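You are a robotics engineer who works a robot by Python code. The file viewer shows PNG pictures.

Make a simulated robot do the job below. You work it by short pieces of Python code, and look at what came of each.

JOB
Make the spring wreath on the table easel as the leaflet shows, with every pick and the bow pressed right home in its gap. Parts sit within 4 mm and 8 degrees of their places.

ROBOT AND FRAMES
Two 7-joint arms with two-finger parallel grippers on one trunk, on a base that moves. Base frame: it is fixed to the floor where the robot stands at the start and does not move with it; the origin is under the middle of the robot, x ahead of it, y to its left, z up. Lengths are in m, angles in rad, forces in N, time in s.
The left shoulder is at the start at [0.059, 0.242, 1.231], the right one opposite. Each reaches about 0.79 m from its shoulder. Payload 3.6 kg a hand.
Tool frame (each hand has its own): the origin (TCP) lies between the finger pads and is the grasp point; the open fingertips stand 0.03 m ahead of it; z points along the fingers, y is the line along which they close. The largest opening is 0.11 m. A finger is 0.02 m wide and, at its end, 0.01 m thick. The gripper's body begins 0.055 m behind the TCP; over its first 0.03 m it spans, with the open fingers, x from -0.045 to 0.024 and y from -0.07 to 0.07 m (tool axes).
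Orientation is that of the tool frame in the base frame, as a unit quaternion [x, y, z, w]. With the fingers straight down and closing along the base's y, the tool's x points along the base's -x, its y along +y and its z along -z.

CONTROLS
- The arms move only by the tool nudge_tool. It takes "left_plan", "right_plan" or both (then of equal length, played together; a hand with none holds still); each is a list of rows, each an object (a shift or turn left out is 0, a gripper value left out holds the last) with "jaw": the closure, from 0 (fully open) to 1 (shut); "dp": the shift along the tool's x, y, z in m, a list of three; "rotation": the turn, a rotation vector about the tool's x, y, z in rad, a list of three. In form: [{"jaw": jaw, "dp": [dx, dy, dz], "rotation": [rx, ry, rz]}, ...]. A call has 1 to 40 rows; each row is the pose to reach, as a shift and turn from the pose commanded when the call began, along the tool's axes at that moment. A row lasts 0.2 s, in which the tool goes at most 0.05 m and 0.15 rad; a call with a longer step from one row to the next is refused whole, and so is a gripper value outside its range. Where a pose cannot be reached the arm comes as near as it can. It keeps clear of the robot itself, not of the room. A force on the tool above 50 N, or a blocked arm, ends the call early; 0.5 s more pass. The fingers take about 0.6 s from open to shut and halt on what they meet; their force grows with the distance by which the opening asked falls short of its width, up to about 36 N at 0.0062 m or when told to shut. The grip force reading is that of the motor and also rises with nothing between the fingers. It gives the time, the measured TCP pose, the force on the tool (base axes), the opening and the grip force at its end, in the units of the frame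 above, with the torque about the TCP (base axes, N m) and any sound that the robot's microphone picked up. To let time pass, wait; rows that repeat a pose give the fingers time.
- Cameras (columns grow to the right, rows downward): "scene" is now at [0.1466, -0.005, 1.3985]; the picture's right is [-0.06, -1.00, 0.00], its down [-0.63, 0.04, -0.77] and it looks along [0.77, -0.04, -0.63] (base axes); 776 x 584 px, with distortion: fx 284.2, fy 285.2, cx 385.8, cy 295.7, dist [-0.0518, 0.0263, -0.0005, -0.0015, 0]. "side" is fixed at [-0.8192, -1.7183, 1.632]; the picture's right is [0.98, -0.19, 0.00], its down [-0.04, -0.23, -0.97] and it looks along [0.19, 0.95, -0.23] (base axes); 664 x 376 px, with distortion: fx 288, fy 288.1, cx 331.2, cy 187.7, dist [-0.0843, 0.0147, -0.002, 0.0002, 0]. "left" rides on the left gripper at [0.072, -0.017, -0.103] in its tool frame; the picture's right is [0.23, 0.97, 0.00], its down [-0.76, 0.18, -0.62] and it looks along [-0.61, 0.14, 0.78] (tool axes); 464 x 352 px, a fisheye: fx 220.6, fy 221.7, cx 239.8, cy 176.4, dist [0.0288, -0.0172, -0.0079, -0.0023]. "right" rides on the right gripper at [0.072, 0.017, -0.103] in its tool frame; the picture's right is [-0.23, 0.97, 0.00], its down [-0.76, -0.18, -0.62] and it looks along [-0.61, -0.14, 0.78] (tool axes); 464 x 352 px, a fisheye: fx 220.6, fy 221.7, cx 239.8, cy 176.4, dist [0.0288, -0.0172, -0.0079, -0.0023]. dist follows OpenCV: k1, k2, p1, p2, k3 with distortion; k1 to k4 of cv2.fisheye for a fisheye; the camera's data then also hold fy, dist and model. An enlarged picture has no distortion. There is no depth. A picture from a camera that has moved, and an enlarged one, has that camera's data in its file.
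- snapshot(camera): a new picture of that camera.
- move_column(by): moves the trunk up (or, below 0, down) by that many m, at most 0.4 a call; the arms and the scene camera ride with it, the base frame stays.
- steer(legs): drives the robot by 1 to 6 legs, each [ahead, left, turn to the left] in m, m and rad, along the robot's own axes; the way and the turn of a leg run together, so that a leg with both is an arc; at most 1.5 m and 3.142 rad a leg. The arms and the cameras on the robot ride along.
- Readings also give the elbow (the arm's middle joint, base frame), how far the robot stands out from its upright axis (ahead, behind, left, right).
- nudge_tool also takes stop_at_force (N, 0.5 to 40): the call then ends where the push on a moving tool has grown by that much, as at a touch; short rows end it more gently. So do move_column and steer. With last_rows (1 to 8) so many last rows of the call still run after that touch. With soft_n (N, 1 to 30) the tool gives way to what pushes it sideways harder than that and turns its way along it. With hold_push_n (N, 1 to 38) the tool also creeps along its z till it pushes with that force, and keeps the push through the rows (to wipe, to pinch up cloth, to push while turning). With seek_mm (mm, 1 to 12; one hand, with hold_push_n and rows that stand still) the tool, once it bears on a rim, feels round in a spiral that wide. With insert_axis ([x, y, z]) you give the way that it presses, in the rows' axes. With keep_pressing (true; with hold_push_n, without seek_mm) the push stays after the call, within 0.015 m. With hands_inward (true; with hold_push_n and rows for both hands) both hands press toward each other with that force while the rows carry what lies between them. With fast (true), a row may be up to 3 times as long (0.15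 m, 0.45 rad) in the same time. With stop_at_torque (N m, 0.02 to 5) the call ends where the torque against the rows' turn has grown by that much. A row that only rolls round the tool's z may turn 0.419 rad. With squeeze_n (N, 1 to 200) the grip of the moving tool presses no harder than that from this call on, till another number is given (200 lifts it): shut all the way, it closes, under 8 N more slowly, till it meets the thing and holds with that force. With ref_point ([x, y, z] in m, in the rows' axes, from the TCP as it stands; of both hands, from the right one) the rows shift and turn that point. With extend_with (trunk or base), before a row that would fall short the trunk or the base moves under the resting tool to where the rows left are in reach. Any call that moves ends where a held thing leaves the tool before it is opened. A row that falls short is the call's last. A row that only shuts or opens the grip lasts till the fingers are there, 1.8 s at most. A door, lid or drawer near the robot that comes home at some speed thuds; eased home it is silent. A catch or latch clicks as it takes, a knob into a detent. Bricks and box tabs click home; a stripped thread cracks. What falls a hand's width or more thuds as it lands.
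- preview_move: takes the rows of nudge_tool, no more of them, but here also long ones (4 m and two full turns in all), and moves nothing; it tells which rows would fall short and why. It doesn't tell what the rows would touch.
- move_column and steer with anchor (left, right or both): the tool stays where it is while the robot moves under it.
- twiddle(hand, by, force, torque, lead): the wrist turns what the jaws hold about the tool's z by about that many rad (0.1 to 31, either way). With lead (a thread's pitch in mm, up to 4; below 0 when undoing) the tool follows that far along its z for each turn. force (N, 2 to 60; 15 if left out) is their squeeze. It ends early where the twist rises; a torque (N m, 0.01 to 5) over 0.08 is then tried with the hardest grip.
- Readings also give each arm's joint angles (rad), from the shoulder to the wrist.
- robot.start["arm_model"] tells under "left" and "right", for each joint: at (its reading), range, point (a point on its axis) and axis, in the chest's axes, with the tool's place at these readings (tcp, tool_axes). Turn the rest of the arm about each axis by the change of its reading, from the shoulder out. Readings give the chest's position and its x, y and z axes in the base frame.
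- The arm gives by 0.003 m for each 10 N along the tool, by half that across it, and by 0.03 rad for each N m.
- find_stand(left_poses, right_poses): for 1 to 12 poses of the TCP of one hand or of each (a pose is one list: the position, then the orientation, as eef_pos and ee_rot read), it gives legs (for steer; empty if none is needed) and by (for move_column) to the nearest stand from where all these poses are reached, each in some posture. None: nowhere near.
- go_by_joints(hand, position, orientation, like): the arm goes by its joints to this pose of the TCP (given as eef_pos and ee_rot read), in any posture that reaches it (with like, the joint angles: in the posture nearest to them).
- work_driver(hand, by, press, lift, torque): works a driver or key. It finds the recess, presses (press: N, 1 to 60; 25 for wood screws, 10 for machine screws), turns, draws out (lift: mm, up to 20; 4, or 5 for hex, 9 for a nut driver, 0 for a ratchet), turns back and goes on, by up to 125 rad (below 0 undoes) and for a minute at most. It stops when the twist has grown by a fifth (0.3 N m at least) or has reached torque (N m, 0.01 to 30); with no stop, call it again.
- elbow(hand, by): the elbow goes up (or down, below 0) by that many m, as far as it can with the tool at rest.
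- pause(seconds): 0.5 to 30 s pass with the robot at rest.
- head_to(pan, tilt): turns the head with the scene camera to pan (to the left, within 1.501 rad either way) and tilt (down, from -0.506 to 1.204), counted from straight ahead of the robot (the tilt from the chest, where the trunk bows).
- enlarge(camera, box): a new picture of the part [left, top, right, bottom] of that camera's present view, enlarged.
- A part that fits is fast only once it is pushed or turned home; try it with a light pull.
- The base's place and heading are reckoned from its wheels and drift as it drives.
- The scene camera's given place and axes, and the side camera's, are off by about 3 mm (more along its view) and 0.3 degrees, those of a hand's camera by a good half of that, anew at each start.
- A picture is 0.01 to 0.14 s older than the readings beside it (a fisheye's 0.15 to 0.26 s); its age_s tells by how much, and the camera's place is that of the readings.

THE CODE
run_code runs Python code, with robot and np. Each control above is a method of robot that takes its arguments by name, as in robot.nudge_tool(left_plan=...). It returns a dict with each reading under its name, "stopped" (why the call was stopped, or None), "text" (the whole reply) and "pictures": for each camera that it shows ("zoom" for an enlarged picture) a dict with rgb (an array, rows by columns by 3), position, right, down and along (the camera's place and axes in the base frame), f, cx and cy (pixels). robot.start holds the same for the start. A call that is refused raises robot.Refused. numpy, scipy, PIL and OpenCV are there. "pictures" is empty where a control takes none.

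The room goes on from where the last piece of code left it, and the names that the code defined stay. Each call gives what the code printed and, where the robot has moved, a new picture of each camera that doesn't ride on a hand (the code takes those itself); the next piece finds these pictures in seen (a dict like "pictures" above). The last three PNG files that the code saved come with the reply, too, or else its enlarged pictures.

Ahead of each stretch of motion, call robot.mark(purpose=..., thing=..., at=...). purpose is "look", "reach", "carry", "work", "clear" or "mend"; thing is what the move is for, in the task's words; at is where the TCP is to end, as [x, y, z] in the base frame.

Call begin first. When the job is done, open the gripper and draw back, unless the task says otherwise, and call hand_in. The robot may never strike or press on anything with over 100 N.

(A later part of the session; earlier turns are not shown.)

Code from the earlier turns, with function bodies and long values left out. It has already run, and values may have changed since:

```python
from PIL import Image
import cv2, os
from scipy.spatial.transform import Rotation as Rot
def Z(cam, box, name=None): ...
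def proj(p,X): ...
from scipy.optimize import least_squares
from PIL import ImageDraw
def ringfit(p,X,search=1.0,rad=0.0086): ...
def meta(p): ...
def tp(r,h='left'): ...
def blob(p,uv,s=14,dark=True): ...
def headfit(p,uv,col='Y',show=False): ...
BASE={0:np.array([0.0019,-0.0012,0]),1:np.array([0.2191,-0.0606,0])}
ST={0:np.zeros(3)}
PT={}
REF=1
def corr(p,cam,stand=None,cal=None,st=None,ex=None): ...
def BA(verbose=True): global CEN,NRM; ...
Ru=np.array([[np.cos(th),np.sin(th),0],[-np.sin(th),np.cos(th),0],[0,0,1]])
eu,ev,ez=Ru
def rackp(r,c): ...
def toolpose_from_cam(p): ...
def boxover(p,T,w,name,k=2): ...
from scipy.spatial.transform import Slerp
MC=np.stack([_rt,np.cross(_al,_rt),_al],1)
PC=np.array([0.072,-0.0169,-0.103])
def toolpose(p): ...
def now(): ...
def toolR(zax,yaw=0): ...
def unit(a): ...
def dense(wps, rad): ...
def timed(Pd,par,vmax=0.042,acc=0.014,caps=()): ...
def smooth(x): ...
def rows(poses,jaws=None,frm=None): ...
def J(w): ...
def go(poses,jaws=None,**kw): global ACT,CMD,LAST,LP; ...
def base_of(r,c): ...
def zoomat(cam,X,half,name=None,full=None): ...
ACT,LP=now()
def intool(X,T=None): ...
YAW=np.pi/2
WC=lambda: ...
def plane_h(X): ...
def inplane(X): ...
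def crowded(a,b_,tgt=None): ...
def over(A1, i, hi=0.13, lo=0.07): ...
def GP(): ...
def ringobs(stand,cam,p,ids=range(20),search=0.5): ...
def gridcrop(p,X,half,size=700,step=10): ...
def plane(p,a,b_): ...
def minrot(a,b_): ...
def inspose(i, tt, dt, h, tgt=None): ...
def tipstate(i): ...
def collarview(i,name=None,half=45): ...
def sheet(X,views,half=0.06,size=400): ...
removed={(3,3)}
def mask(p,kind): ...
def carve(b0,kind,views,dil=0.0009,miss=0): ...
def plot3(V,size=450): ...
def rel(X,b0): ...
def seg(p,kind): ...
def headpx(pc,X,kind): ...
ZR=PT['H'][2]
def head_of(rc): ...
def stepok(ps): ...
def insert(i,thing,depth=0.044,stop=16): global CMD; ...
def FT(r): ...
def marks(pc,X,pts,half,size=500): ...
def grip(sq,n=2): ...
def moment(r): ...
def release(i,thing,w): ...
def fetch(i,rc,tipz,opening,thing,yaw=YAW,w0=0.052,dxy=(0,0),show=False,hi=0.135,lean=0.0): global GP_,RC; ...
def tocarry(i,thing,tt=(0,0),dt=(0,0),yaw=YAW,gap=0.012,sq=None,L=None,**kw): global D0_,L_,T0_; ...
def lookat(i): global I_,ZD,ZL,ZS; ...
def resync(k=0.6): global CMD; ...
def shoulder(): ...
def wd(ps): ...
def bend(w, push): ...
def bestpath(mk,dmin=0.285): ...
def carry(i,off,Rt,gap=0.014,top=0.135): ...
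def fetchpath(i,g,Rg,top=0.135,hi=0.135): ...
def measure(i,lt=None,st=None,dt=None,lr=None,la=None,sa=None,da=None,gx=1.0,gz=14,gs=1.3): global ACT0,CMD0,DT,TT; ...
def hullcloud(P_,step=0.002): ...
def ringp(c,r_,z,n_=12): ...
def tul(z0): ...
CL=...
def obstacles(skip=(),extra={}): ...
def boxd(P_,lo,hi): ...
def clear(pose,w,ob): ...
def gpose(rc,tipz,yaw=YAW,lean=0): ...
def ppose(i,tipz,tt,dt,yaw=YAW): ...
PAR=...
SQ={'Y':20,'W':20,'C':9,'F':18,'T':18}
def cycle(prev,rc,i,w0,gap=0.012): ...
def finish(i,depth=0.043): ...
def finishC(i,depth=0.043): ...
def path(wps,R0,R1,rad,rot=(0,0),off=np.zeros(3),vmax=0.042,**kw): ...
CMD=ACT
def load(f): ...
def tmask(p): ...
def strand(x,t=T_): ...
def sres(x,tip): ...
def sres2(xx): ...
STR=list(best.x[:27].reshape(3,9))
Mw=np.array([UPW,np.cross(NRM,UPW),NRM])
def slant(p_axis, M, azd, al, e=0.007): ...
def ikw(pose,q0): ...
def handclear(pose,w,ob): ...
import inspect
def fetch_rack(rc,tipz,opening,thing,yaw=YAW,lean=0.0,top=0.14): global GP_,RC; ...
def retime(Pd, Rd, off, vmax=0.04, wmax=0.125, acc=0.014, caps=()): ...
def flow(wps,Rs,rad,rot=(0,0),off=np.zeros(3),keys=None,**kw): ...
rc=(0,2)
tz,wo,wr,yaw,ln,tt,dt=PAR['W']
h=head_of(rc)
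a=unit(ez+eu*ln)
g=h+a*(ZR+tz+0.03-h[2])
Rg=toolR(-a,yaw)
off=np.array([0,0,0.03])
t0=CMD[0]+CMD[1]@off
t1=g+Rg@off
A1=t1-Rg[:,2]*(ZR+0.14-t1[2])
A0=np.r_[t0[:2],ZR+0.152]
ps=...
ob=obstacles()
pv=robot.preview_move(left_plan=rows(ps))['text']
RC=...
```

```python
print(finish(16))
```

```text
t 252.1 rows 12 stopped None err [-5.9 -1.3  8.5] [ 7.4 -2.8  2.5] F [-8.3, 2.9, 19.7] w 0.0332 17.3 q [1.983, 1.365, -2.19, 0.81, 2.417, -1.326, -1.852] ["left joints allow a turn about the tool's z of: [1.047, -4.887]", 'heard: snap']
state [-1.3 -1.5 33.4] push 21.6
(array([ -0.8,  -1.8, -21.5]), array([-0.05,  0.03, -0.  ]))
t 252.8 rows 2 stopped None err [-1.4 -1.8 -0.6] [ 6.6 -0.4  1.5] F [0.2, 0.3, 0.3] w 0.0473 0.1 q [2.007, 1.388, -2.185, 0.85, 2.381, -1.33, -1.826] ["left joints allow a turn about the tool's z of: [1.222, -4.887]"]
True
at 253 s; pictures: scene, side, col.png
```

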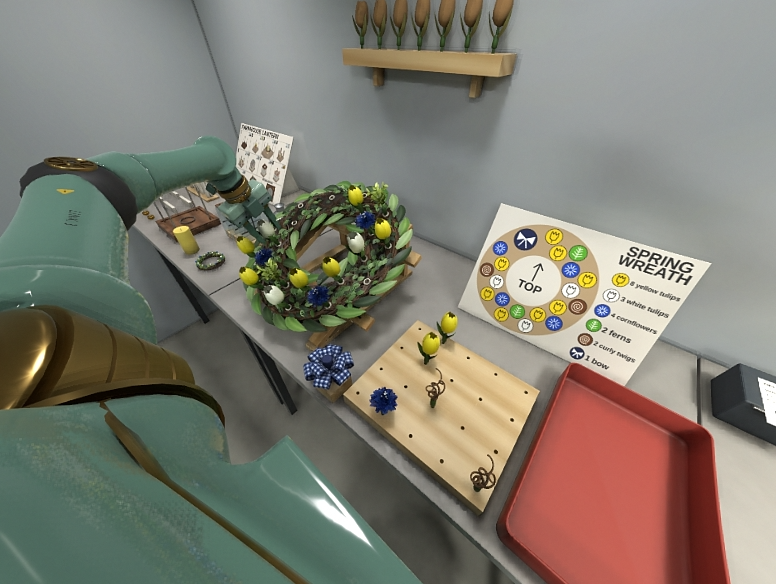

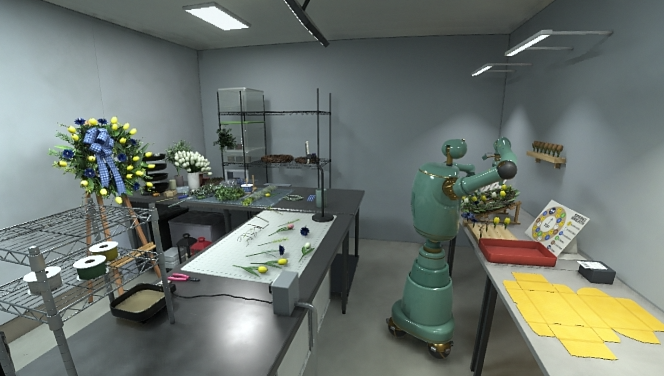

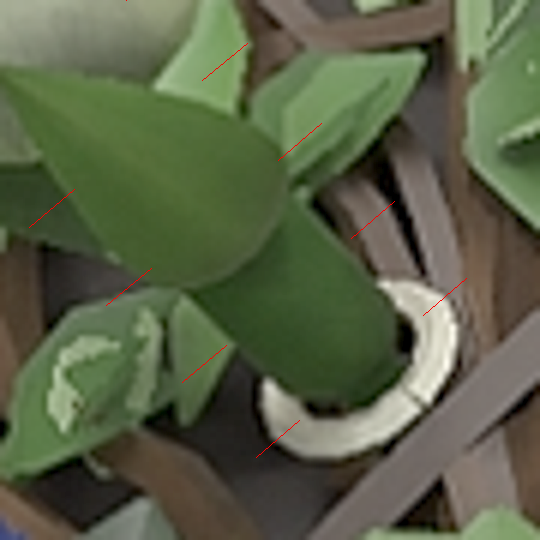

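```python
C_=CL['T'];C2=C_[C_[:,2]>0.040];print(C_.min(0),C_.max(0))
for al in (45,50,55,60,65):
    out=[]
    for azd in range(-180,180,15):
        pose=slant(np.array([0,0,0.022]),np.eye(3),azd,al)
        Q=(C2-pose[0])@pose[1];A=Q.copy();A[:,1]=np.abs(A[:,1]);d=[]
        for w in (0.012,0.02,0.03):
            d.append(min(boxd(A,(-.0105,w/2,0.008),(.0105,w/2+.0108,.031)),boxd(A,(-.011,w/2,-0.055),(.011,w/2+.018,.008))))
        out.append((azd,round(min(d)*1000,1)))
    print(al,' '.join(f'{a}:{b}' for a,b in out))
for rc,nm in (((0,4),'a.png'),((1,2),'b.png')):
    z=zoomat('scene',base_of(*rc)+ez*0.05,(65,49));zc=corr(z,'scene');im,(u0,v0,k)=gridcrop(zc,base_of(*rc)+ez*0.05,190,size=760,step=1000);dr=ImageDraw.Draw(im)
    for q_ in (proj(zc,base_of(*rc)+C_[::25]@Ru)-[u0,v0]+.5)*k: dr.point(tuple(q_),fill='cyan')
    s=unit(np.cross(ez,base_of(*rc)-zc['position']))
    for h in(0,0.007,0.023,0.031):
        a=(proj(zc,np.array([base_of(*rc)+ez*h-s*0.012,base_of(*rc)+ez*h-s*0.0065,base_of(*rc)+ez*h+s*0.0065,base_of(*rc)+ez*h+s*0.012]))-[u0,v0]+.5)*k
        dr.line([tuple(a[0]),tuple(a[1])],fill='red');dr.line([tuple(a[2]),tuple(a[3])],fill='red')
    im.save(nm)
```

```text
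[-0.02  -0.015  0.031] [0.023 0.019 0.115]
45 -180:-1.4 -165:-1.9 -150:-2.0 -135:-1.9 -120:-2.1 -105:-2.7 -90:-1.8 -75:-1.2 -60:-1.2 -45:-1.6 -30:-1.5 -15:-1.4 0:-1.6 15:-1.5 30:-1.7 45:-1.6 60:-1.5 75:-1.6 90:-1.7 105:-2.1 120:-2.0 135:-2.1 150:-2.5 165:-1.9
50 -180:-0.6 -165:-1.2 -150:-1.4 -135:-1.1 -120:-1.5 -105:-1.4 -90:-0.9 -75:-0.2 -60:-0.3 -45:-0.5 -30:-0.9 -15:-0.6 0:-0.8 15:-0.8 30:-0.9 45:-1.0 60:-0.9 75:-0.8 90:-0.6 105:-1.4 120:-1.4 135:-1.1 150:-1.5 165:-1.5
55 -180:0.0 -165:-0.6 -150:-0.4 -135:-0.4 -120:-0.8 -105:-0.4 -90:0.3 -75:0.6 -60:0.9 -45:0.5 -30:0.0 -15:-0.0 0:0.3 15:0.0 30:0.1 45:-0.1 60:-0.0 75:0.4 90:0.1 105:-0.0 120:-0.5 135:-0.1 150:-0.4 165:-0.7
60 -180:0.7 -165:0.6 -150:1.0 -135:0.7 -120:0.6 -105:1.0 -90:1.5 -75:2.1 -60:2.3 -45:1.5 -30:1.2 -15:1.2 0:1.6 15:1.3 30:1.4 45:1.2 60:1.2 75:1.5 90:1.3 105:1.3 120:0.5 135:0.8 150:0.8 165:0.3
65 -180:1.9 -165:1.9 -150:2.3 -135:1.9 -120:2.0 -105:2.4 -90:3.1 -75:3.5 -60:3.5 -45:3.0 -30:2.6 -15:2.5 0:2.8 15:2.6 30:2.5 45:2.5 60:2.4 75:2.6 90:2.5 105:2.5 120:1.8 135:1.9 150:2.2 165:1.7
at 253 s; pictures: a.png, b.png
```

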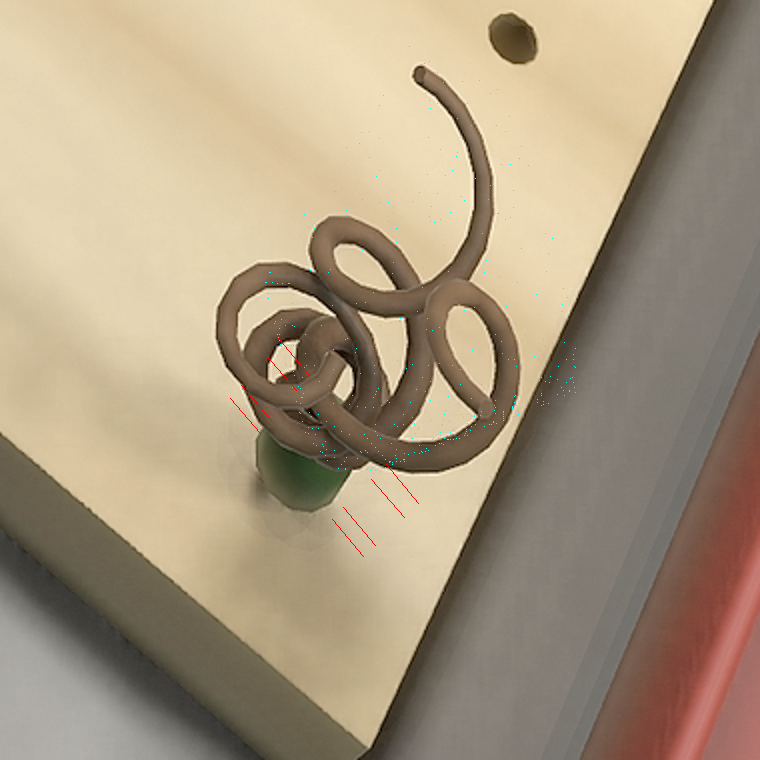

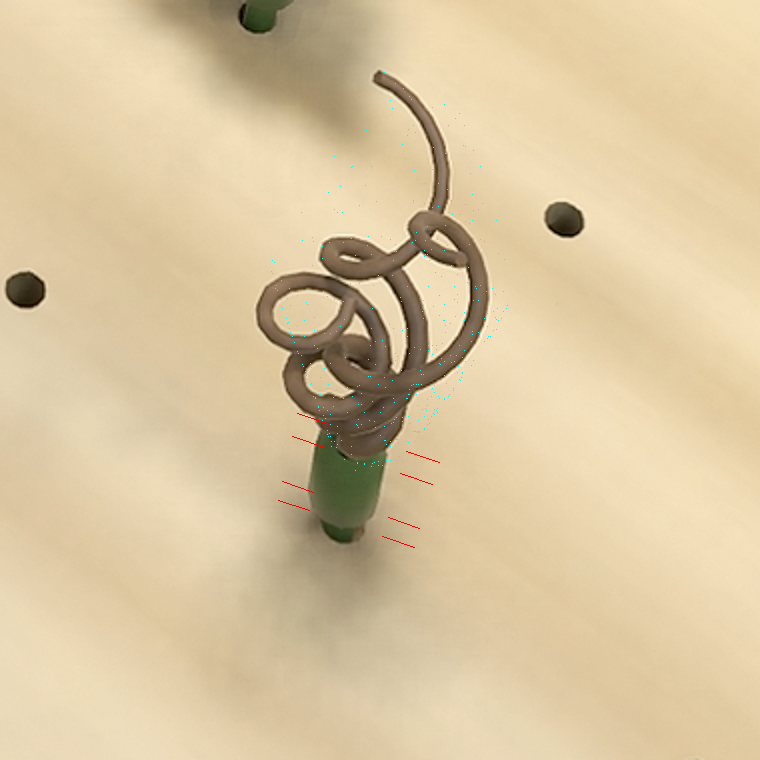

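```python
print(type(STR),len(STR));
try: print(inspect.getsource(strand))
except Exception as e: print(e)
for s_ in (STR.values() if isinstance(STR,dict) else STR): print(np.shape(s_),s_ if np.size(s_)<30 else '')
```

```text
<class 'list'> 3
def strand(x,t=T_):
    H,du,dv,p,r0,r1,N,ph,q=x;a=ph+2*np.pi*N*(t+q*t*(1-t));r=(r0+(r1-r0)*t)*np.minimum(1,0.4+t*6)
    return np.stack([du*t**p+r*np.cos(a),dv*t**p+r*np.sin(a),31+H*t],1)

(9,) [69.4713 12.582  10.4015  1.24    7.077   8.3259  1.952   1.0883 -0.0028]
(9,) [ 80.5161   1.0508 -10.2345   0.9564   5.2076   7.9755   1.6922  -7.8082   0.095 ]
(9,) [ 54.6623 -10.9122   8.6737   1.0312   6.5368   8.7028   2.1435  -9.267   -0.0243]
at 253 s; pictures: none, as the robot has not moved
```

```python
tq=np.linspace(0,1,300);SP=np.vstack([strand(x_,tq) for x_ in STR])*1e-3;SRad=np.tile(0.0028-0.0014*tq,3)
def coilclear(azd,al,hg=0.022,e=0.007,ws=(0.012,0.02,0.03),hmin=0.040):
    pose=slant(np.array([0,0,hg]),np.eye(3),azd,al,e);m=SP[:,2]>hmin;Q=(SP[m]-pose[0])@pose[1];A=Q.copy();A[:,1]=np.abs(A[:,1]);d=[]
    def bd(A,lo,hi): 
        return (np.linalg.norm(np.maximum(np.maximum(np.array(lo)-A,A-np.array(hi)),0),axis=1)-SRad[m]).min()
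    for w in ws: d.append(min(bd(A,(-.0105,w/2,0.008),(.0105,w/2+.0108,.031)),bd(A,(-.011,w/2,-0.055),(.011,w/2+.018,.008))))
    return round(min(d)*1000,1)
for al in (40,45,50,55,60):
    print(al,' '.join(f'{a}:{coilclear(a,al)}' for a in range(-180,180,15)))
ims=[]
for rc in ((0,4),(1,2)):
    z=zoomat('scene',base_of(*rc)+ez*0.05,(65,49));zc=corr(z,'scene');im,(u0,v0,k)=gridcrop(zc,base_of(*rc)+ez*0.05,190,size=760,step=1000);dr=ImageDraw.Draw(im)
    for q_ in (proj(zc,base_of(*rc)+SP@Ru)-[u0,v0]+.5)*k: dr.point(tuple(q_),fill='cyan')
    ims.append(np.array(im))
Image.fromarray(np.hstack(ims)).save('a.png')
```

```text
40 -180:-1.1 -165:-0.9 -150:-0.8 -135:-0.7 -120:-1.2 -105:-1.9 -90:-2.3 -75:-2.2 -60:-1.8 -45:-2.6 -30:-2.6 -15:-1.9 0:-1.1 15:-2.0 30:-2.3 45:-2.1 60:-1.6 75:-2.1 90:-2.5 105:-2.6 120:-2.4 135:-2.3 150:-1.6 165:-1.3
45 -180:-0.0 -165:0.3 -150:0.3 -135:-0.1 -120:-0.9 -105:-1.6 -90:-2.0 -75:-1.0 -60:-0.6 -45:-1.5 -30:-2.6 -15:-1.9 0:-0.6 15:0.6 30:-0.0 45:-0.2 60:-0.9 75:-1.7 90:-2.3 105:-2.1 120:-0.9 135:-2.0 150:-1.5 165:-0.6
50 -180:0.3 -165:0.9 -150:1.4 -135:0.4 -120:-0.5 -105:-1.2 -90:-0.8 -75:0.1 -60:0.3 -45:-0.1 -30:-1.3 -15:-1.9 0:-0.6 15:0.9 30:1.4 45:0.5 60:-0.4 75:-1.3 90:-2.0 105:-0.9 120:0.2 135:-0.6 150:-1.2 165:-0.4
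55 -180:1.0 -165:1.5 -150:2.1 -135:1.0 -120:0.1 -105:-0.1 -90:0.4 -75:1.0 -60:1.3 -45:1.1 -30:0.1 -15:-0.7 0:-0.5 15:0.9 30:2.3 45:1.3 60:0.2 75:-0.7 90:-0.6 105:0.3 120:1.2 135:0.5 150:-0.1 165:-0.0
60 -180:1.6 -165:2.2 -150:2.8 -135:1.7 -120:1.1 -105:0.9 -90:1.4 -75:1.9 -60:2.2 -45:2.0 -30:1.2 -15:0.5 0:0.4 15:1.2 30:2.8 45:2.0 60:1.0 75:0.4 90:0.6 105:1.3 120:2.2 135:1.5 150:1.0 165:1.0
at 253 s; pictures: a.png
```

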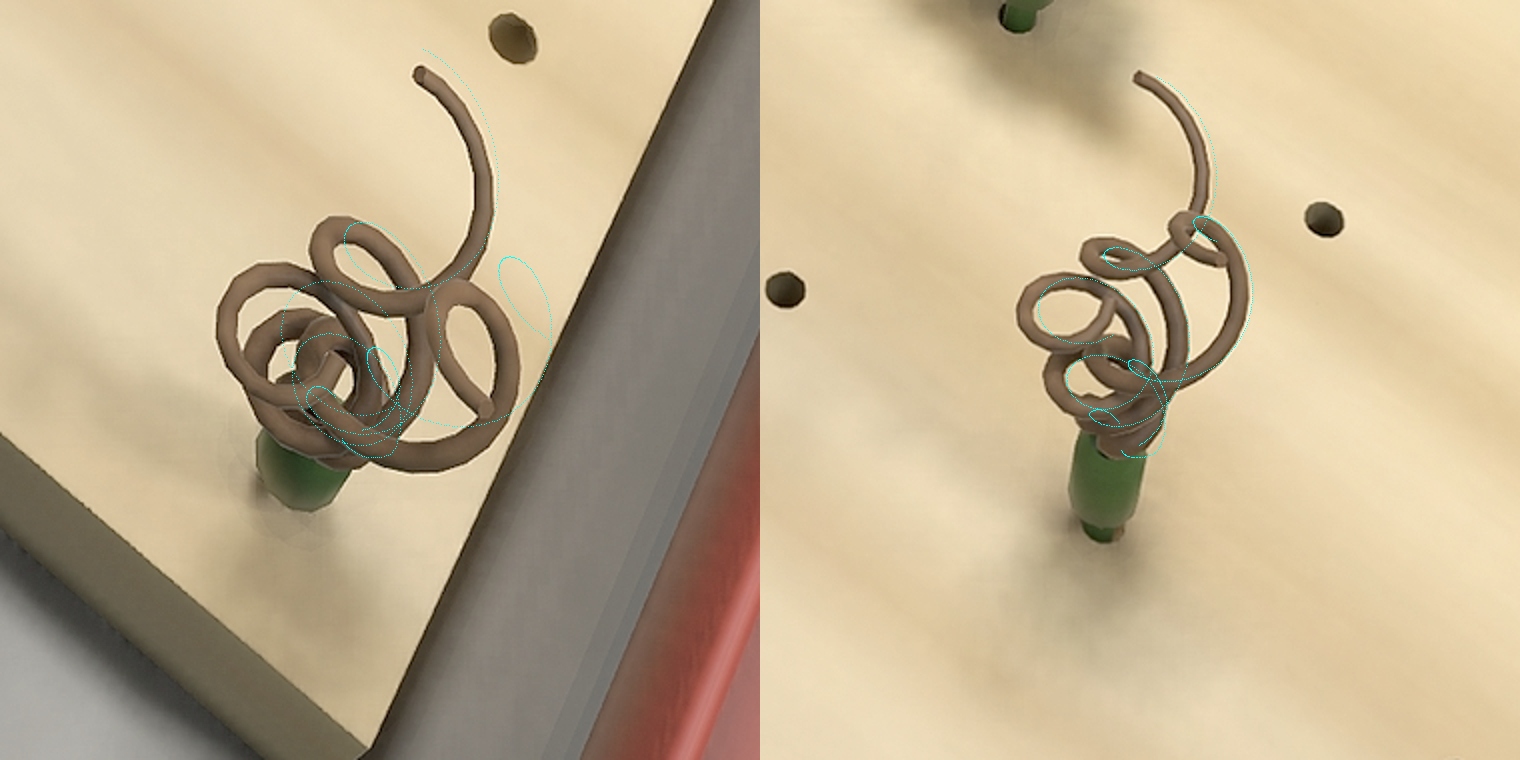

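```python
print(LAST['text'])
pr,Rr_=tp(LAST,'right');print('right tcp',Ru@pr,'axes',Ru@Rr_,'elbow',Ru@np.array(LAST['right_elbow']))
print([ (j['range']) for j in robot.start['arm_model']['right']['joints']] if 'joints' in robot.start['arm_model']['right'] else robot.start['arm_model']['right'])
ob=obstacles(extra={18:'Y',19:'C',1:'Y'});ob2=obstacles()
for i,azs in ((7,range(-120,-29,15)),(17,range(30,121,15))):
    for al in (50,55,60):
        print(i,al,[(a,handclear(slant(PT[i]+NRM*0.016,Mw,a,al),0.03,ob)) for a in azs])
```

```text
t: 252.8
left_eef_pos: [0.9044, 0.4198, 1.034]
left_ee_rot: [0.826, 0.538, 0.089, 0.14]
left_ft_force: [0.2, 0.3, 0.3]
left_torque: [-0.01, 0.03, 0.01]
left_gripper_width: 0.0473
left_grip_force: 0.1
left_joint angles: [2.007, 1.388, -2.185, 0.85, 2.381, -1.33, -1.826]
left_elbow: [0.5684, 0.3746, 1.2544]
right_eef_pos: [0.4328, -0.3408, 1.3074]
right_ee_rot: [0.211, 0.977, 0.0, 0.0]
right_ft_force: [0.6, -0.7, -1.0]
right_torque: [0.04, 0.02, -0.01]
right_gripper_width: 0.11
right_grip_force: 0.1
right_joint angles: [2.307, 0.74, -1.389, 2.039, -1.73, 2.363, -2.571]
right_elbow: [0.2741, -0.5613, 1.3969]
left joints allow a turn about the tool's z of: [1.222, -4.887]
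trunk travel left (down, up): [-0.359, 0.404]
robot x, y, heading: [0.2191, -0.0607, -0.426]
stands out: [0.465, 0.304, 0.824, 0.497]
chest position: [0.2545, -0.0789, 1.2448]
chest axes: [[0.9062, -0.4109, -0.1], [0.413, 0.9107, 0.0001], [0.091, -0.0414, 0.995]]
head pan, tilt: [0.7, 0.752]
right tcp [ 0.5335 -0.1374  1.3074] axes [[-0.9999  0.0105  0.    ]
 [ 0.0105  0.9999  0.    ]
 [ 0.      0.     -1.    ]] elbow [ 0.4771 -0.4032  1.3969]
{'at': [2.33665, 0.73025, -1.37584, 2.01376, -1.73625, 2.40471, -2.59827], 'range': [[-1.15192, 2.96706], [-0.40143, 2.56563], [-2.56563, 2.56563], [0.03491, 2.51327], [-2.86234, 2.86234], [-2.86234, 2.86234], [-3.00197, 3.00197]], 'point': [[0.0194, -0.1736, 0.0002], [0.0194, -0.2417, 0.0002], [0.0696, -0.3041, 0.0486], [0.1967, -0.4285, 0.1787], [0.2219, -0.3497, 0.2288], [0.2365, -0.1644, 0.2904], [0.2425, -0.1644, 0.2357]], 'axis': [[0.0, -1.0, 0.0], [0.6935, 0.0, -0.7204], [0.5367, -0.667, 0.5167], [-0.7735, -0.1443, 0.6172], [0.0746, 0.9463, 0.3147], [-0.39, 0.7411, -0.5466], [0.1095, -0.0006, -0.994]], 'slides': [False, False, False, False, False, False, False], 'tcp': [0.2573, -0.1645, 0.1015], 'tool_axes': [[-0.994, 0.0003, -0.1095], [0.0003, 1.0, -0.0005], [0.1095, -0.0006, -0.994]]}
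7 50 [(-120, {5: 10.8, 6: 21.8}), (-105, {6: 28.4}), (-90, {}), (-75, {}), (-60, {}), (-45, {9: 14.1, 8: 24.8}), (-30, {9: -5.4, 8: 18.4})]
7 55 [(-120, {5: 10.7, 6: 22.9}), (-105, {6: 29.7}), (-90, {}), (-75, {}), (-60, {}), (-45, {9: 14.0, 8: 25.7}), (-30, {9: -6.3, 8: 20.3})]
7 60 [(-120, {5: 10.9, 6: 24.1}), (-105, {6: 29.3}), (-90, {}), (-75, {}), (-60, {}), (-45, {9: 14.3, 8: 26.6}), (-30, {9: -6.4, 8: 21.7})]
17 50 [(30, {15: -4.5, 16: 20.3}), (45, {15: 12.7, 16: 25.9}), (60, {}), (75, {}), (90, {}), (105, {18: 29.2}), (120, {19: 14.7, 18: 22.4})]
17 55 [(30, {15: -4.6, 16: 21.9}), (45, {15: 14.0, 16: 26.8}), (60, {}), (75, {}), (90, {}), (105, {18: 29.7}), (120, {19: 14.7, 18: 23.6})]
17 60 [(30, {15: -4.5, 16: 23.0}), (45, {15: 14.8, 16: 27.7}), (60, {}), (75, {}), (90, {}), (105, {18: 29.3}), (120, {19: 15.0, 18: 24.8})]
at 253 s; pictures: none, as the robot has not moved
```

```python
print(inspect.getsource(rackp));print(REF,BASE);print(MC,PC)
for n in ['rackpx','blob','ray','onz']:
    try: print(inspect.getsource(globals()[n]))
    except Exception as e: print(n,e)
A_scene=robot.snapshot(camera='scene')['pictures']['scene']
A_bow=Z('scene',[265,325,395,423],'a.png');A_tray=Z('scene',[440,440,600,560],'b.png');A_left=Z('scene',[130,150,290,270],'c.png')
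A_T04=Z('scene',[420,425,550,523]);A_T12=Z('scene',[370,340,500,438]);A_wr=Z('scene',[230,170,430,320])
A_sidebow=robot.enlarge(camera='side',box=[440,190,550,252])['pictures']['zoom']
```

```text
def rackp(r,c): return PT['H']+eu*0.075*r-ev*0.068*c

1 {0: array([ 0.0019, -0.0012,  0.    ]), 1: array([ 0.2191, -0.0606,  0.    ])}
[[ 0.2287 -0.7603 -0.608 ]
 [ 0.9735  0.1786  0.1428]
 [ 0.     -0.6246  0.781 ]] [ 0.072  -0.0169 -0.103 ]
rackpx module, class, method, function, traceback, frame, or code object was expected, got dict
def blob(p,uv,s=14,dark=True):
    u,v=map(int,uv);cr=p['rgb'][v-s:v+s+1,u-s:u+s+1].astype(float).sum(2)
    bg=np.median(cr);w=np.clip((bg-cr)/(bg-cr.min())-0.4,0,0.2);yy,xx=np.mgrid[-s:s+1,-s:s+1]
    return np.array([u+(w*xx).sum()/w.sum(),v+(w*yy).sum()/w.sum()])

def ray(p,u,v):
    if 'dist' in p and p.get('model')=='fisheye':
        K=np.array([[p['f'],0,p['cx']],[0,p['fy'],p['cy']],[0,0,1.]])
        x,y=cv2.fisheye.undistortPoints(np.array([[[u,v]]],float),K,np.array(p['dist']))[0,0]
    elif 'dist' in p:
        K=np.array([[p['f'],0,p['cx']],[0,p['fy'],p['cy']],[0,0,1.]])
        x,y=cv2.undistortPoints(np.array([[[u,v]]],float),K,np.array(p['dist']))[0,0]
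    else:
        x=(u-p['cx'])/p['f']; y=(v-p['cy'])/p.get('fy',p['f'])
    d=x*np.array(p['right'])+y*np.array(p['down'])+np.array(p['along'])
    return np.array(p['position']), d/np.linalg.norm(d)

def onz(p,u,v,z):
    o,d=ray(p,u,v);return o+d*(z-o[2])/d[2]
at 253 s; pictures: a.png, b.png, c.png
```

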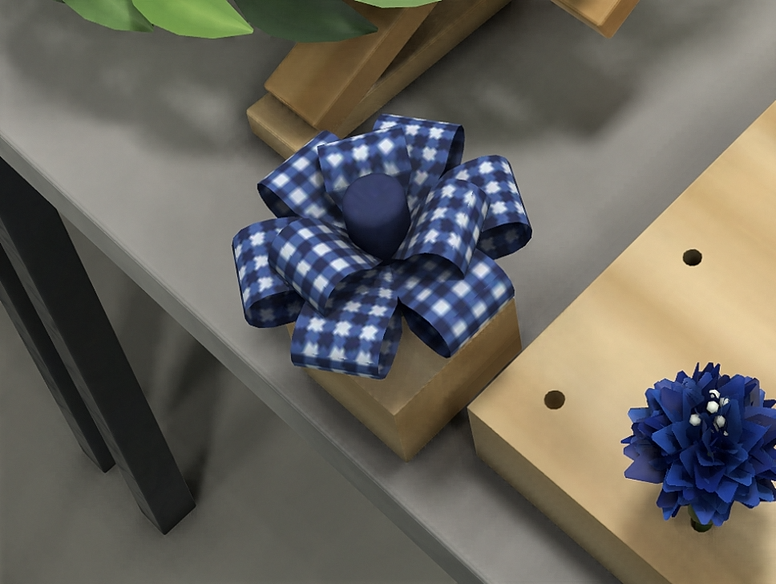

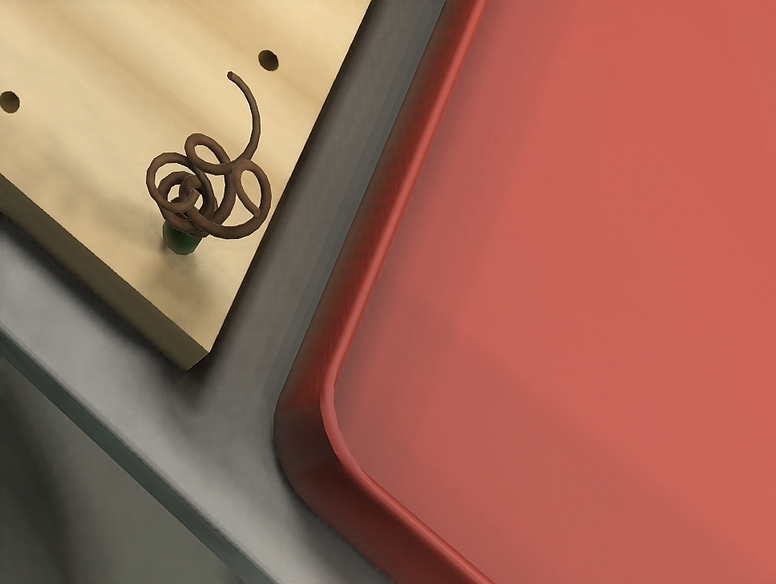

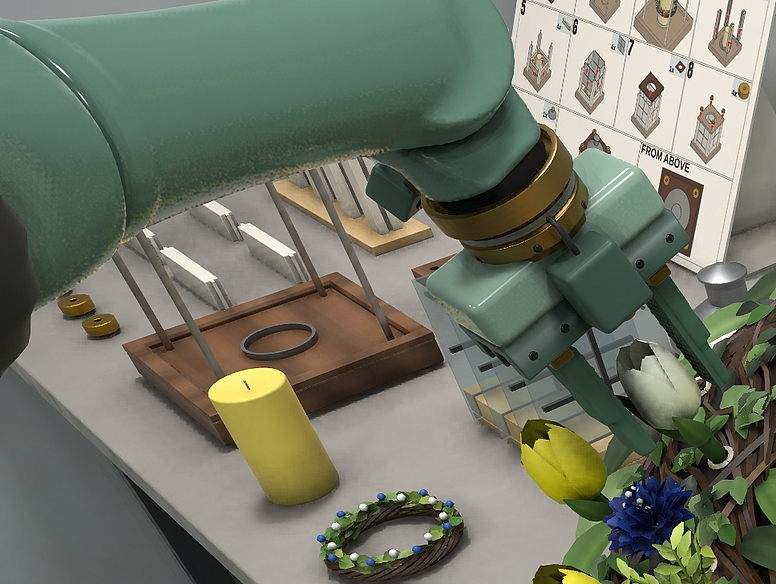

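```python
tz,wo,wr,yaw,ln,tt,dt=PAR['Y'];resync(0.5)
ok=fetch(16,(3,1),tz,wo,'yellow tulip',yaw=yaw,w0=0.047,lean=ln)
if ok and np.linalg.norm(LAST['left_ft_force'])<3.5:
    resync(0.4);r=grip(SQ['Y'],2);zoomat('left',head_of(RC)-ez*0.02,80,full=LP,name='b.png');print(r['left_torque'])
```

```text
bend 0.0 wrist (np.float64(0.45), np.float64(0.572)) step (np.float64(0.0417), 0.041)
t 257.7 rows 22 stopped None err [-0.2  0.8  1.9] [-1.4 -2.2 -2.9] F [0.4, 0.1, 0.9] w 0.0513 0.0 q [1.693, 0.541, -2.005, 1.337, 2.147, -1.424, -0.405] ["left joints allow a turn about the tool's z of: [2.793, -3.665]"]
elbow [0.5689 0.4072 1.2359]
t 258.9 rows 2 stopped None err [-0.6  1.   1.3] [ 0.9  2.2 -3.1] F [-0.8, 1.0, 0.4] w 0.0349 17.2 q [1.691, 0.536, -2.004, 1.326, 2.155, -1.431, -0.407] ["left joints allow a turn about the tool's z of: [2.793, -3.665]"]
[0.07, 0.06, 0.01]
at 259 s; pictures: scene, side, b.png
```

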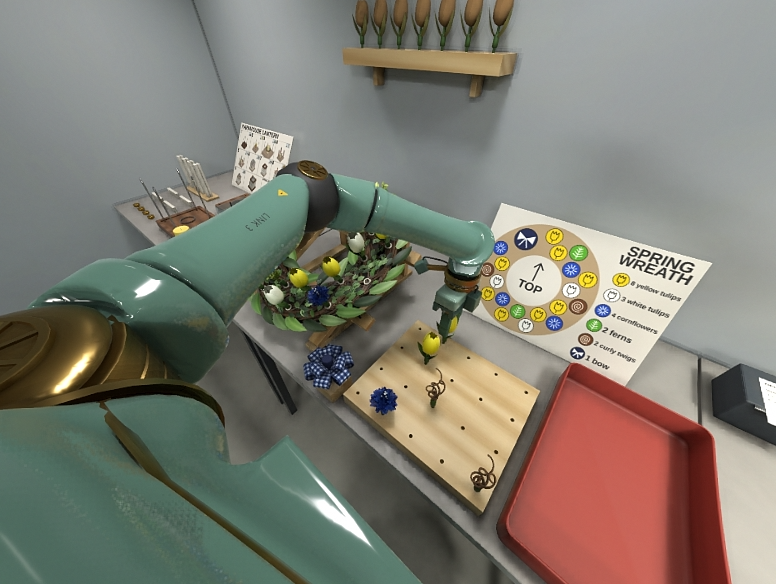

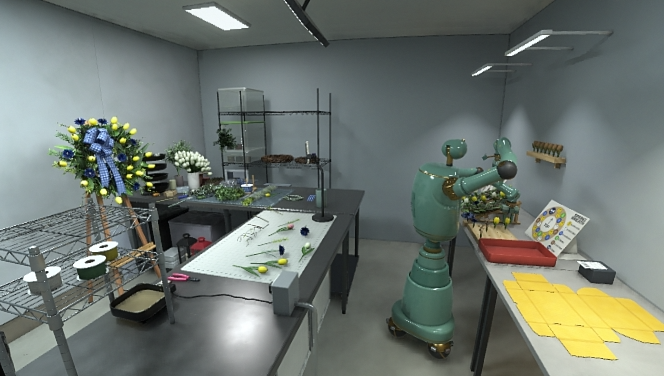

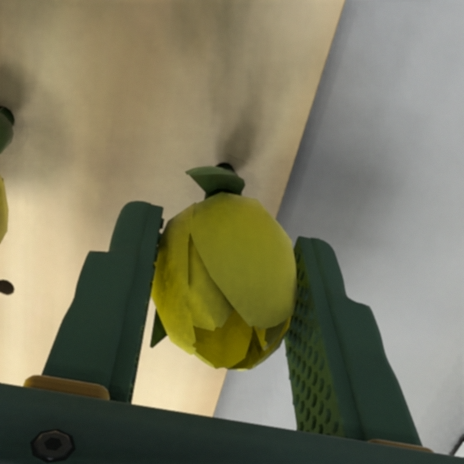

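```python
L_=ACT[0][2]-(ZR-0.029);T0_=np.array([tt[0]*1e-3,tt[1]*1e-3,L_]);D0_=unit([dt[0],dt[1],1])
Rt=toolR(-NRM,YAW);Rt=minrot(Rt@D0_,-NRM)@Rt
lft=np.array([np.sin(0.426),np.cos(0.426),0]);STEP=0.30
B1=PT[1]+NRM*0.135-lft*STEP;t0=CMD[0]+CMD[1]@T0_
ps=flow([t0,np.r_[t0[:2],ZR+0.16],B1],[CMD[1],Rt],[(0.11,0.11)],rot=(0.11,0.01),off=T0_,caps=[(0,0.03,0.016)])
ob=obstacles(skip=[(3,1)]);print({k:round(float(plane_h(v).max()),3) for k,v in ob.items() if isinstance(k,int)})
print(len(ps),stepok(ps),wd(ps),np.round(Ru@B1,3));pv=robot.preview_move(left_plan=rows(ps))['text'];print(pv)
if pv.startswith('every'):
    robot.mark(purpose='carry',thing='yellow tulip',at=[float(x) for x in PT[1]+NRM*(L_-0.034)])
    r=go(ps);removed.add((3,1))
    if not r['stopped']:
        r=robot.steer(legs=[[0,STEP,0]]);print(r['text']);LAST=r
```

```text
{2: 0.092, 4: 0.069, 3: 0.088, 5: 0.092, 6: 0.095, 14: 0.069, 13: 0.092, 15: 0.092, 12: 0.088, 11: 0.095, 10: 0.092, 9: 0.069, 8: 0.092, 16: 0.095}
14 (np.float64(0.0395), 0.088) (np.float64(0.474), np.float64(0.515)) [0.855 0.326 1.182]
every row is in reach
t 262.1 rows 14 stopped None err [-1.4  1.3  0.1] [ 2.4  3.1 -1.9] F [-0.4, -0.6, 0.3] w 0.0333 20.4 q [2.271, 0.721, -1.831, 1.297, 2.374, -1.862, -0.422] ["left joints allow a turn about the tool's z of: [3.142, -3.665]"]
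t: 264.6
left_eef_pos: [0.9998, 0.2485, 1.2873]
left_ee_rot: [0.826, 0.536, 0.091, 0.148]
left_ft_force: [-0.6, -0.4, 0.4]
left_torque: [0.0, -0.03, 0.04]
left_gripper_width: 0.0333
left_grip_force: 20.7
left_joint angles: [2.271, 0.726, -1.827, 1.304, 2.367, -1.854, -0.422]
left_elbow: [0.7692, 0.4963, 1.3811]
right_eef_pos: [0.5607, -0.0616, 1.3064]
right_ee_rot: [0.212, 0.977, 0.0, 0.0]
right_ft_force: [0.1, -0.4, 0.5]
right_torque: [0.0, 0.0, 0.0]
right_gripper_width: 0.11
right_grip_force: 0.1
right_joint angles: [2.302, 0.74, -1.389, 2.042, -1.731, 2.36, -2.567]
right_elbow: [0.4, -0.2812, 1.3984]
trunk travel left (down, up): [-0.36, 0.403]
robot x, y, heading: [0.3467, 0.2142, -0.425]
stands out: [0.616, 0.304, 0.498, 0.499]
chest position: [0.3831, 0.2011, 1.2478]
chest axes: [[0.9059, -0.4117, -0.0994], [0.4138, 0.9103, 0.0011], [0.09, -0.0421, 0.995]]
head pan, tilt: [0.7, 0.752]
at 265 s; pictures: scene, side
```

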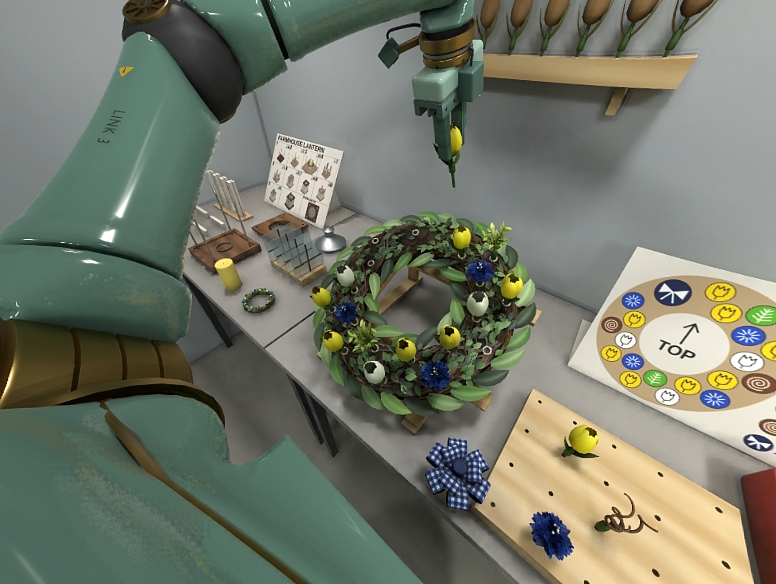

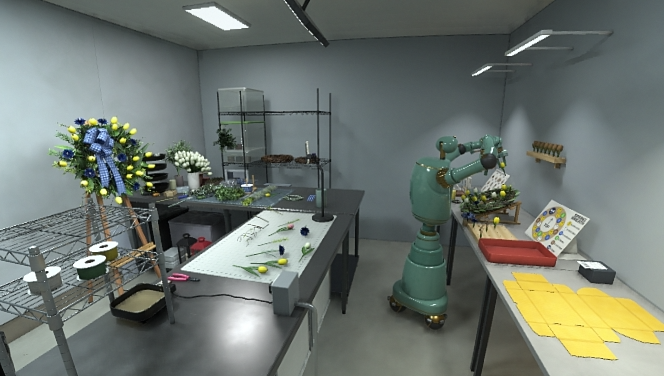

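```python
BASE[2]=np.array([0.3467,0.2142,0.]);ST[2]=np.zeros(3)
OB2=[]
def grabs(cam,X,half): 
    p=zoomat(cam,X,half);return p
views2=[]
for i in (1,19,17,7): views2.append(('scene',grabs('scene',PT[i],(65,49))))
LPB=robot.snapshot(camera='left')['pictures']['left']
for i in (1,0,19,18): views2.append(('left',zoomat('left',PT[i],40,full=LPB)))
for cam,p in views2:
    pc=corr(p,cam,2);got=[]
    for i in (0,1,7,17,18,19):
        f=ringfit(pc,PT[i],2.0)
        if f and f['q']>0.85:
            OB2.append((cam,meta(p),PT[i],f['uv'],f['r']/8.6));got.append((i,np.round((f['uv']-proj(pc,PT[i])[0])/f['r']*8.6,1).tolist()))
    print(cam,got)
ims=[]
for cam,p in views2[:1]+views2[3:6]:
    im=Image.fromarray(p['rgb']);dr=ImageDraw.Draw(im)
    for i in range(20):
        a=proj(corr(p,cam,2),PT[i])[0];dr.ellipse([a[0]-2,a[1]-2,a[0]+2,a[1]+2],fill='red');dr.text((a[0]+4,a[1]),str(i),fill='yellow')
    ims.append(np.array(im.resize((int(im.width*464/im.height),464))))
Image.fromarray(np.hstack(ims)).save('a.png')
```

```text
scene [(0, [-1.5, -3.3])]
scene [(0, [-1.4, -3.2]), (18, [-1.3, -3.6]), (19, [-1.2, -3.5])]
scene [(18, [-1.3, -3.7]), (19, [-1.2, -3.6])]
scene []
left [(1, [3.5, 0.3])]
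left [(0, [3.3, -0.5])]
left [(0, [3.3, -0.5])]
left []
at 265 s; pictures: none, as the robot has not moved
```

```python
print(os.getcwd(),Image.open('a.png').size)
zr_a=Z('scene',[490,380,640,493]);zr_b=Z('scene',[600,420,750,533]);zr_c=Z('scene',[480,471,630,584]);zr_d=Z('scene',[620,471,770,584])
ims=[]
for p in (zr_a,zr_b,zr_c,zr_d):
    pc=corr(p,'scene',2);im=Image.fromarray(p['rgb']);dr=ImageDraw.Draw(im)
    for r_ in range(4):
        for c_ in range(5):
            a=proj(pc,rackp(r_,c_))[0];dr.ellipse([a[0]-2,a[1]-2,a[0]+2,a[1]+2],fill='red');dr.text((a[0]+4,a[1]),f'{r_},{c_}',fill='blue')
    ims.append(np.array(im))
Image.fromarray(np.vstack([np.hstack(ims[:2]),np.hstack(ims[2:])])).save('b.png')
im=Image.open('a.png');im.resize((im.width*3//4,im.height*3//4)).save('c.png')
```

```text
/workdir/runs/start0 (2160, 464)
at 265 s; pictures: b.png, c.png
```

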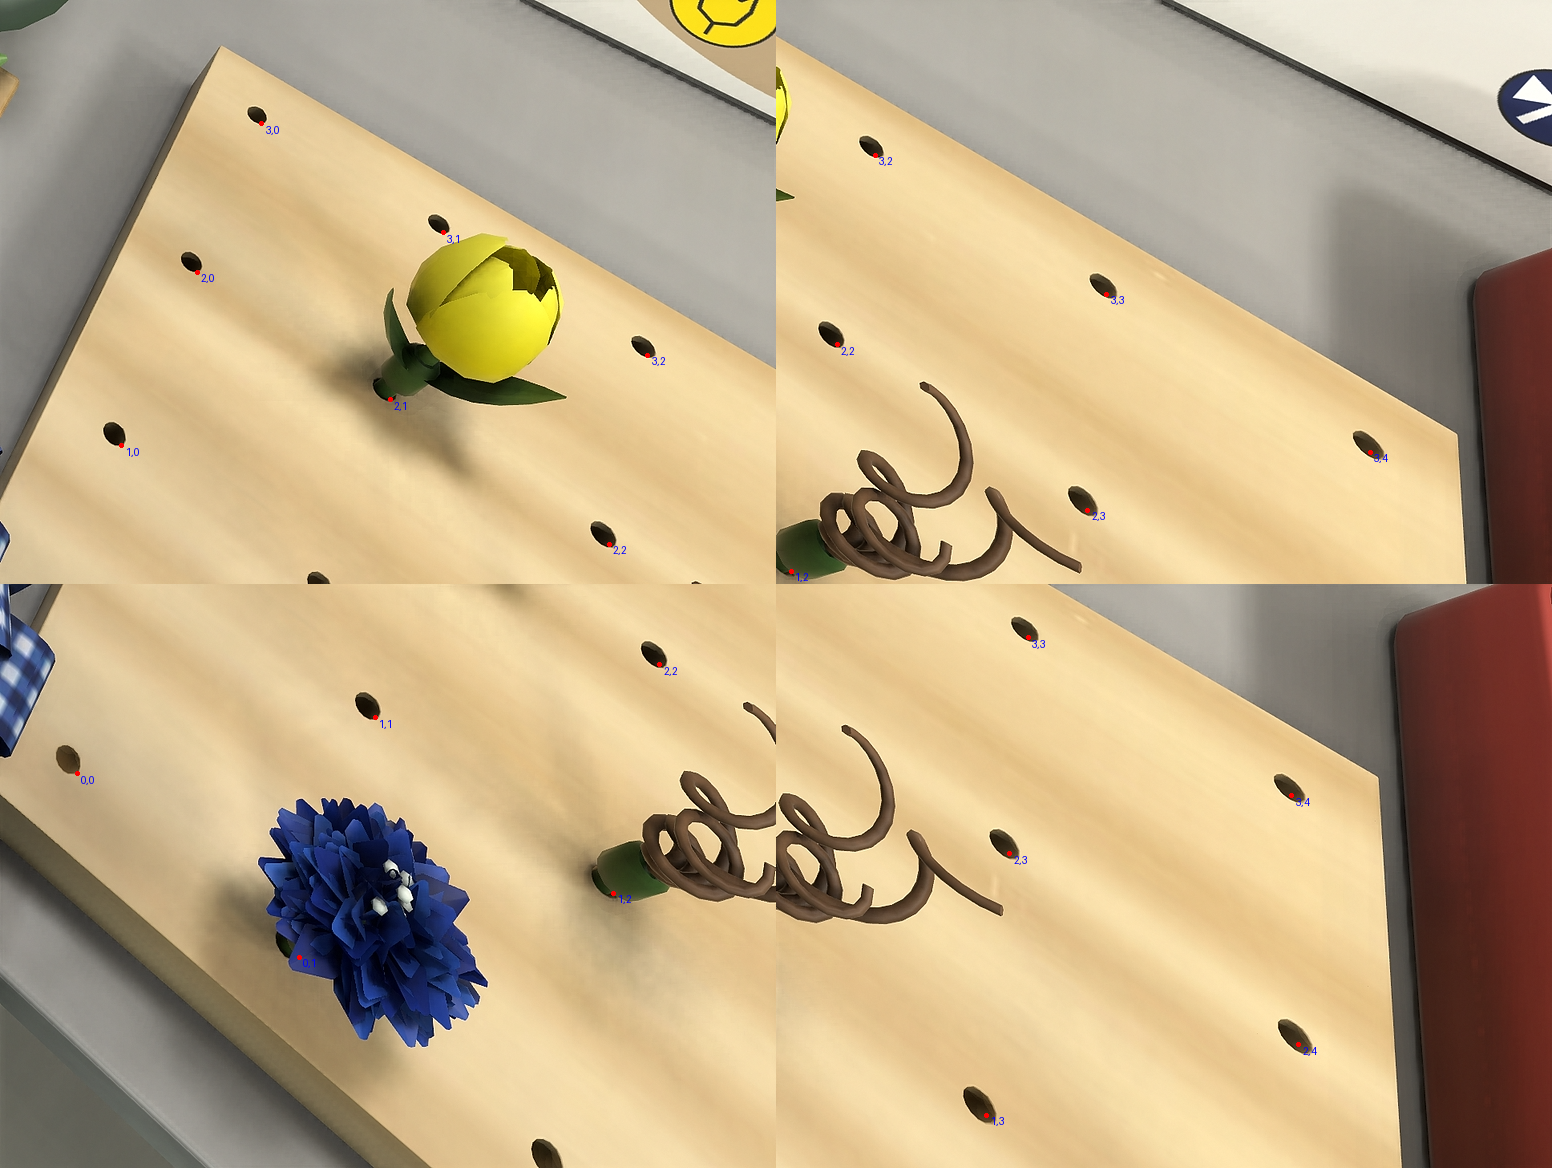

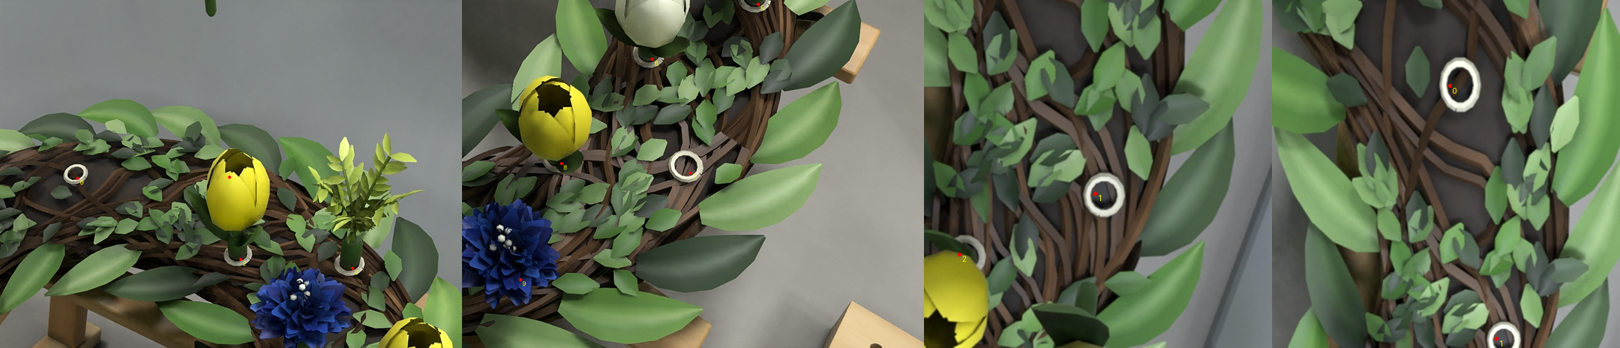

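```python
for p,lst in ((zr_a,{(3,0):(257,115),(2,0):(191,261),(1,0):(114,433),(3,2):(643,346),(2,2):(603,534)}),(zr_b,{(3,3):(326,285),(3,4):(590,443),(2,3):(305,500)}),(zr_c,{(0,0):(68,175),(1,1):(367,121)}),(zr_d,{(2,4):(518,451),(1,3):(203,520)})):
    for rc,uv in lst.items():
        b_=blob(p,uv,s=24);dep=(rackp(*rc)-p['position'])@p['along'];OB2.append(('scene',meta(p),rackp(*rc),b_,p['f']/dep/1000))
f=ringfit(corr(views2[3][1],'scene',2),PT[7]+eu*0.004,1.0);print(f and f['q'])
if f: OB2.append(('scene',meta(views2[3][1]),PT[7],f['uv'],f['r']/8.6))
def res2(x): return np.concatenate([(proj(corr(p,cam,2,st={2:x*1e-3}),X)[0]-uv)/k for cam,p,X,uv,k in OB2])
s=least_squares(res2,[0,0,0]);print(s.x,np.round(s.fun.reshape(-1,2),1).tolist());ST[2]=s.x*1e-3
print('shift in table axes',Ru@np.r_[s.x[:2],0])
```

```text
None
[-3.3201 -2.71    2.7968] [[1.6, 1.5], [1.5, 1.4], [1.6, 1.3], [1.6, 1.4], [1.6, 1.3], [1.6, 1.5], [-0.8, -1.8], [-0.9, -0.7], [-0.9, -0.7], [0.2, 0.9], [0.5, 0.8], [0.8, 0.7], [-0.7, 0.4], [-0.4, 0.1], [-1.4, 0.1], [-2.2, -0.4], [-1.1, -0.3], [1.0, 0.4], [0.3, 0.3], [-2.0, -0.9], [-1.0, -0.7]]
shift in table axes [-1.9458 -3.8185  0.    ]
at 265 s; pictures: none, as the robot has not moved
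```

```python
def fitst(sel,free=3):
    def f(x): 
        xx=np.r_[x,np.zeros(3-len(x))] if len(x)<3 else x
        return np.concatenate([(proj(corr(p,cam,2,st={2:xx[:3]*1e-3}),X+(ez*x[3]*1e-3 if len(x)>3 else 0))[0]-uv)/k for cam,p,X,uv,k in OB2 if cam in sel])
    s=least_squares(f,np.zeros(free));print(sel,np.round(s.x,1),Ru@np.r_[s.x[:2],0],np.round(s.fun.reshape(-1,2),1).tolist());return s.x
x3=fitst(['scene']);x4=fitst(['scene'],4);fitst(['left'],2)
# the same holes and rings as seen from the first stand
for p,lst in ((A_bow,{(0,0):(554,399),(1,0):(692,257)}),(A_tray,{(0,3):(10,101),(1,4):(268,60)})):
    for rc,uv in lst.items():
        b_=blob(p,uv,s=10 if uv[0]<20 else 24);dep=(rackp(*rc)-p['position'])@p['along'];print(rc,(proj(corr(p,'scene'),rackp(*rc))[0]-b_)/(p['f']/dep/1000))
pc=corr(A_wr,'scene')
for i in (0,1,7,17,18,19):
    f=ringfit(pc,PT[i],1.0)
    if f: print(i,np.round((proj(pc,PT[i])[0]-f['uv'])/f['r']*8.6,1),round(f['q'],2))
```

```text
['scene'] [-3.  -2.4  1.9] [-1.7681 -3.4449  0.    ] [[1.1, 1.6], [1.1, 1.5], [1.2, 1.5], [1.1, 1.6], [1.2, 1.6], [1.1, 1.7], [0.1, 1.0], [0.4, 0.9], [0.7, 0.8], [-0.9, 0.4], [-0.5, 0.1], [-1.5, -0.0], [-2.3, -0.6], [-1.2, -0.4], [1.1, 0.7], [0.3, 0.4], [-2.0, -1.0], [-0.9, -0.7]]
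['scene'] [-2.2 -3.7  2.3  2.7] [-0.5311 -4.2413  0.    ] [[0.3, -0.4], [0.2, -0.5], [-0.0, -0.4], [0.0, -0.4], [-0.0, -0.3], [0.0, -0.3], [0.1, 0.3], [0.3, 0.4], [0.5, 0.6], [-0.2, 0.1], [0.0, 0.2], [-0.5, -0.0], [-0.9, -0.3], [-0.2, -0.0], [0.6, 0.8], [0.4, 0.5], [-0.6, -0.3], [-0.1, -0.0]]
['left'] [-4.3  0.7] [-4.2279 -1.1186  0.    ] [[0.2, -0.8], [-0.2, 0.4], [-0.2, 0.4]]
(0, 0) [0.2541 0.0408]
(1, 0) [-0.0893  0.0868]
(0, 3) [-2.0701  1.4475]
(1, 4) [-0.9371 -0.647 ]
0 [0.2 0.3] 0.87
7 [0.2 0.3] 0.8
19 [0.2 0.3] 0.96
at 265 s; pictures: none, as the robot has not moved
```

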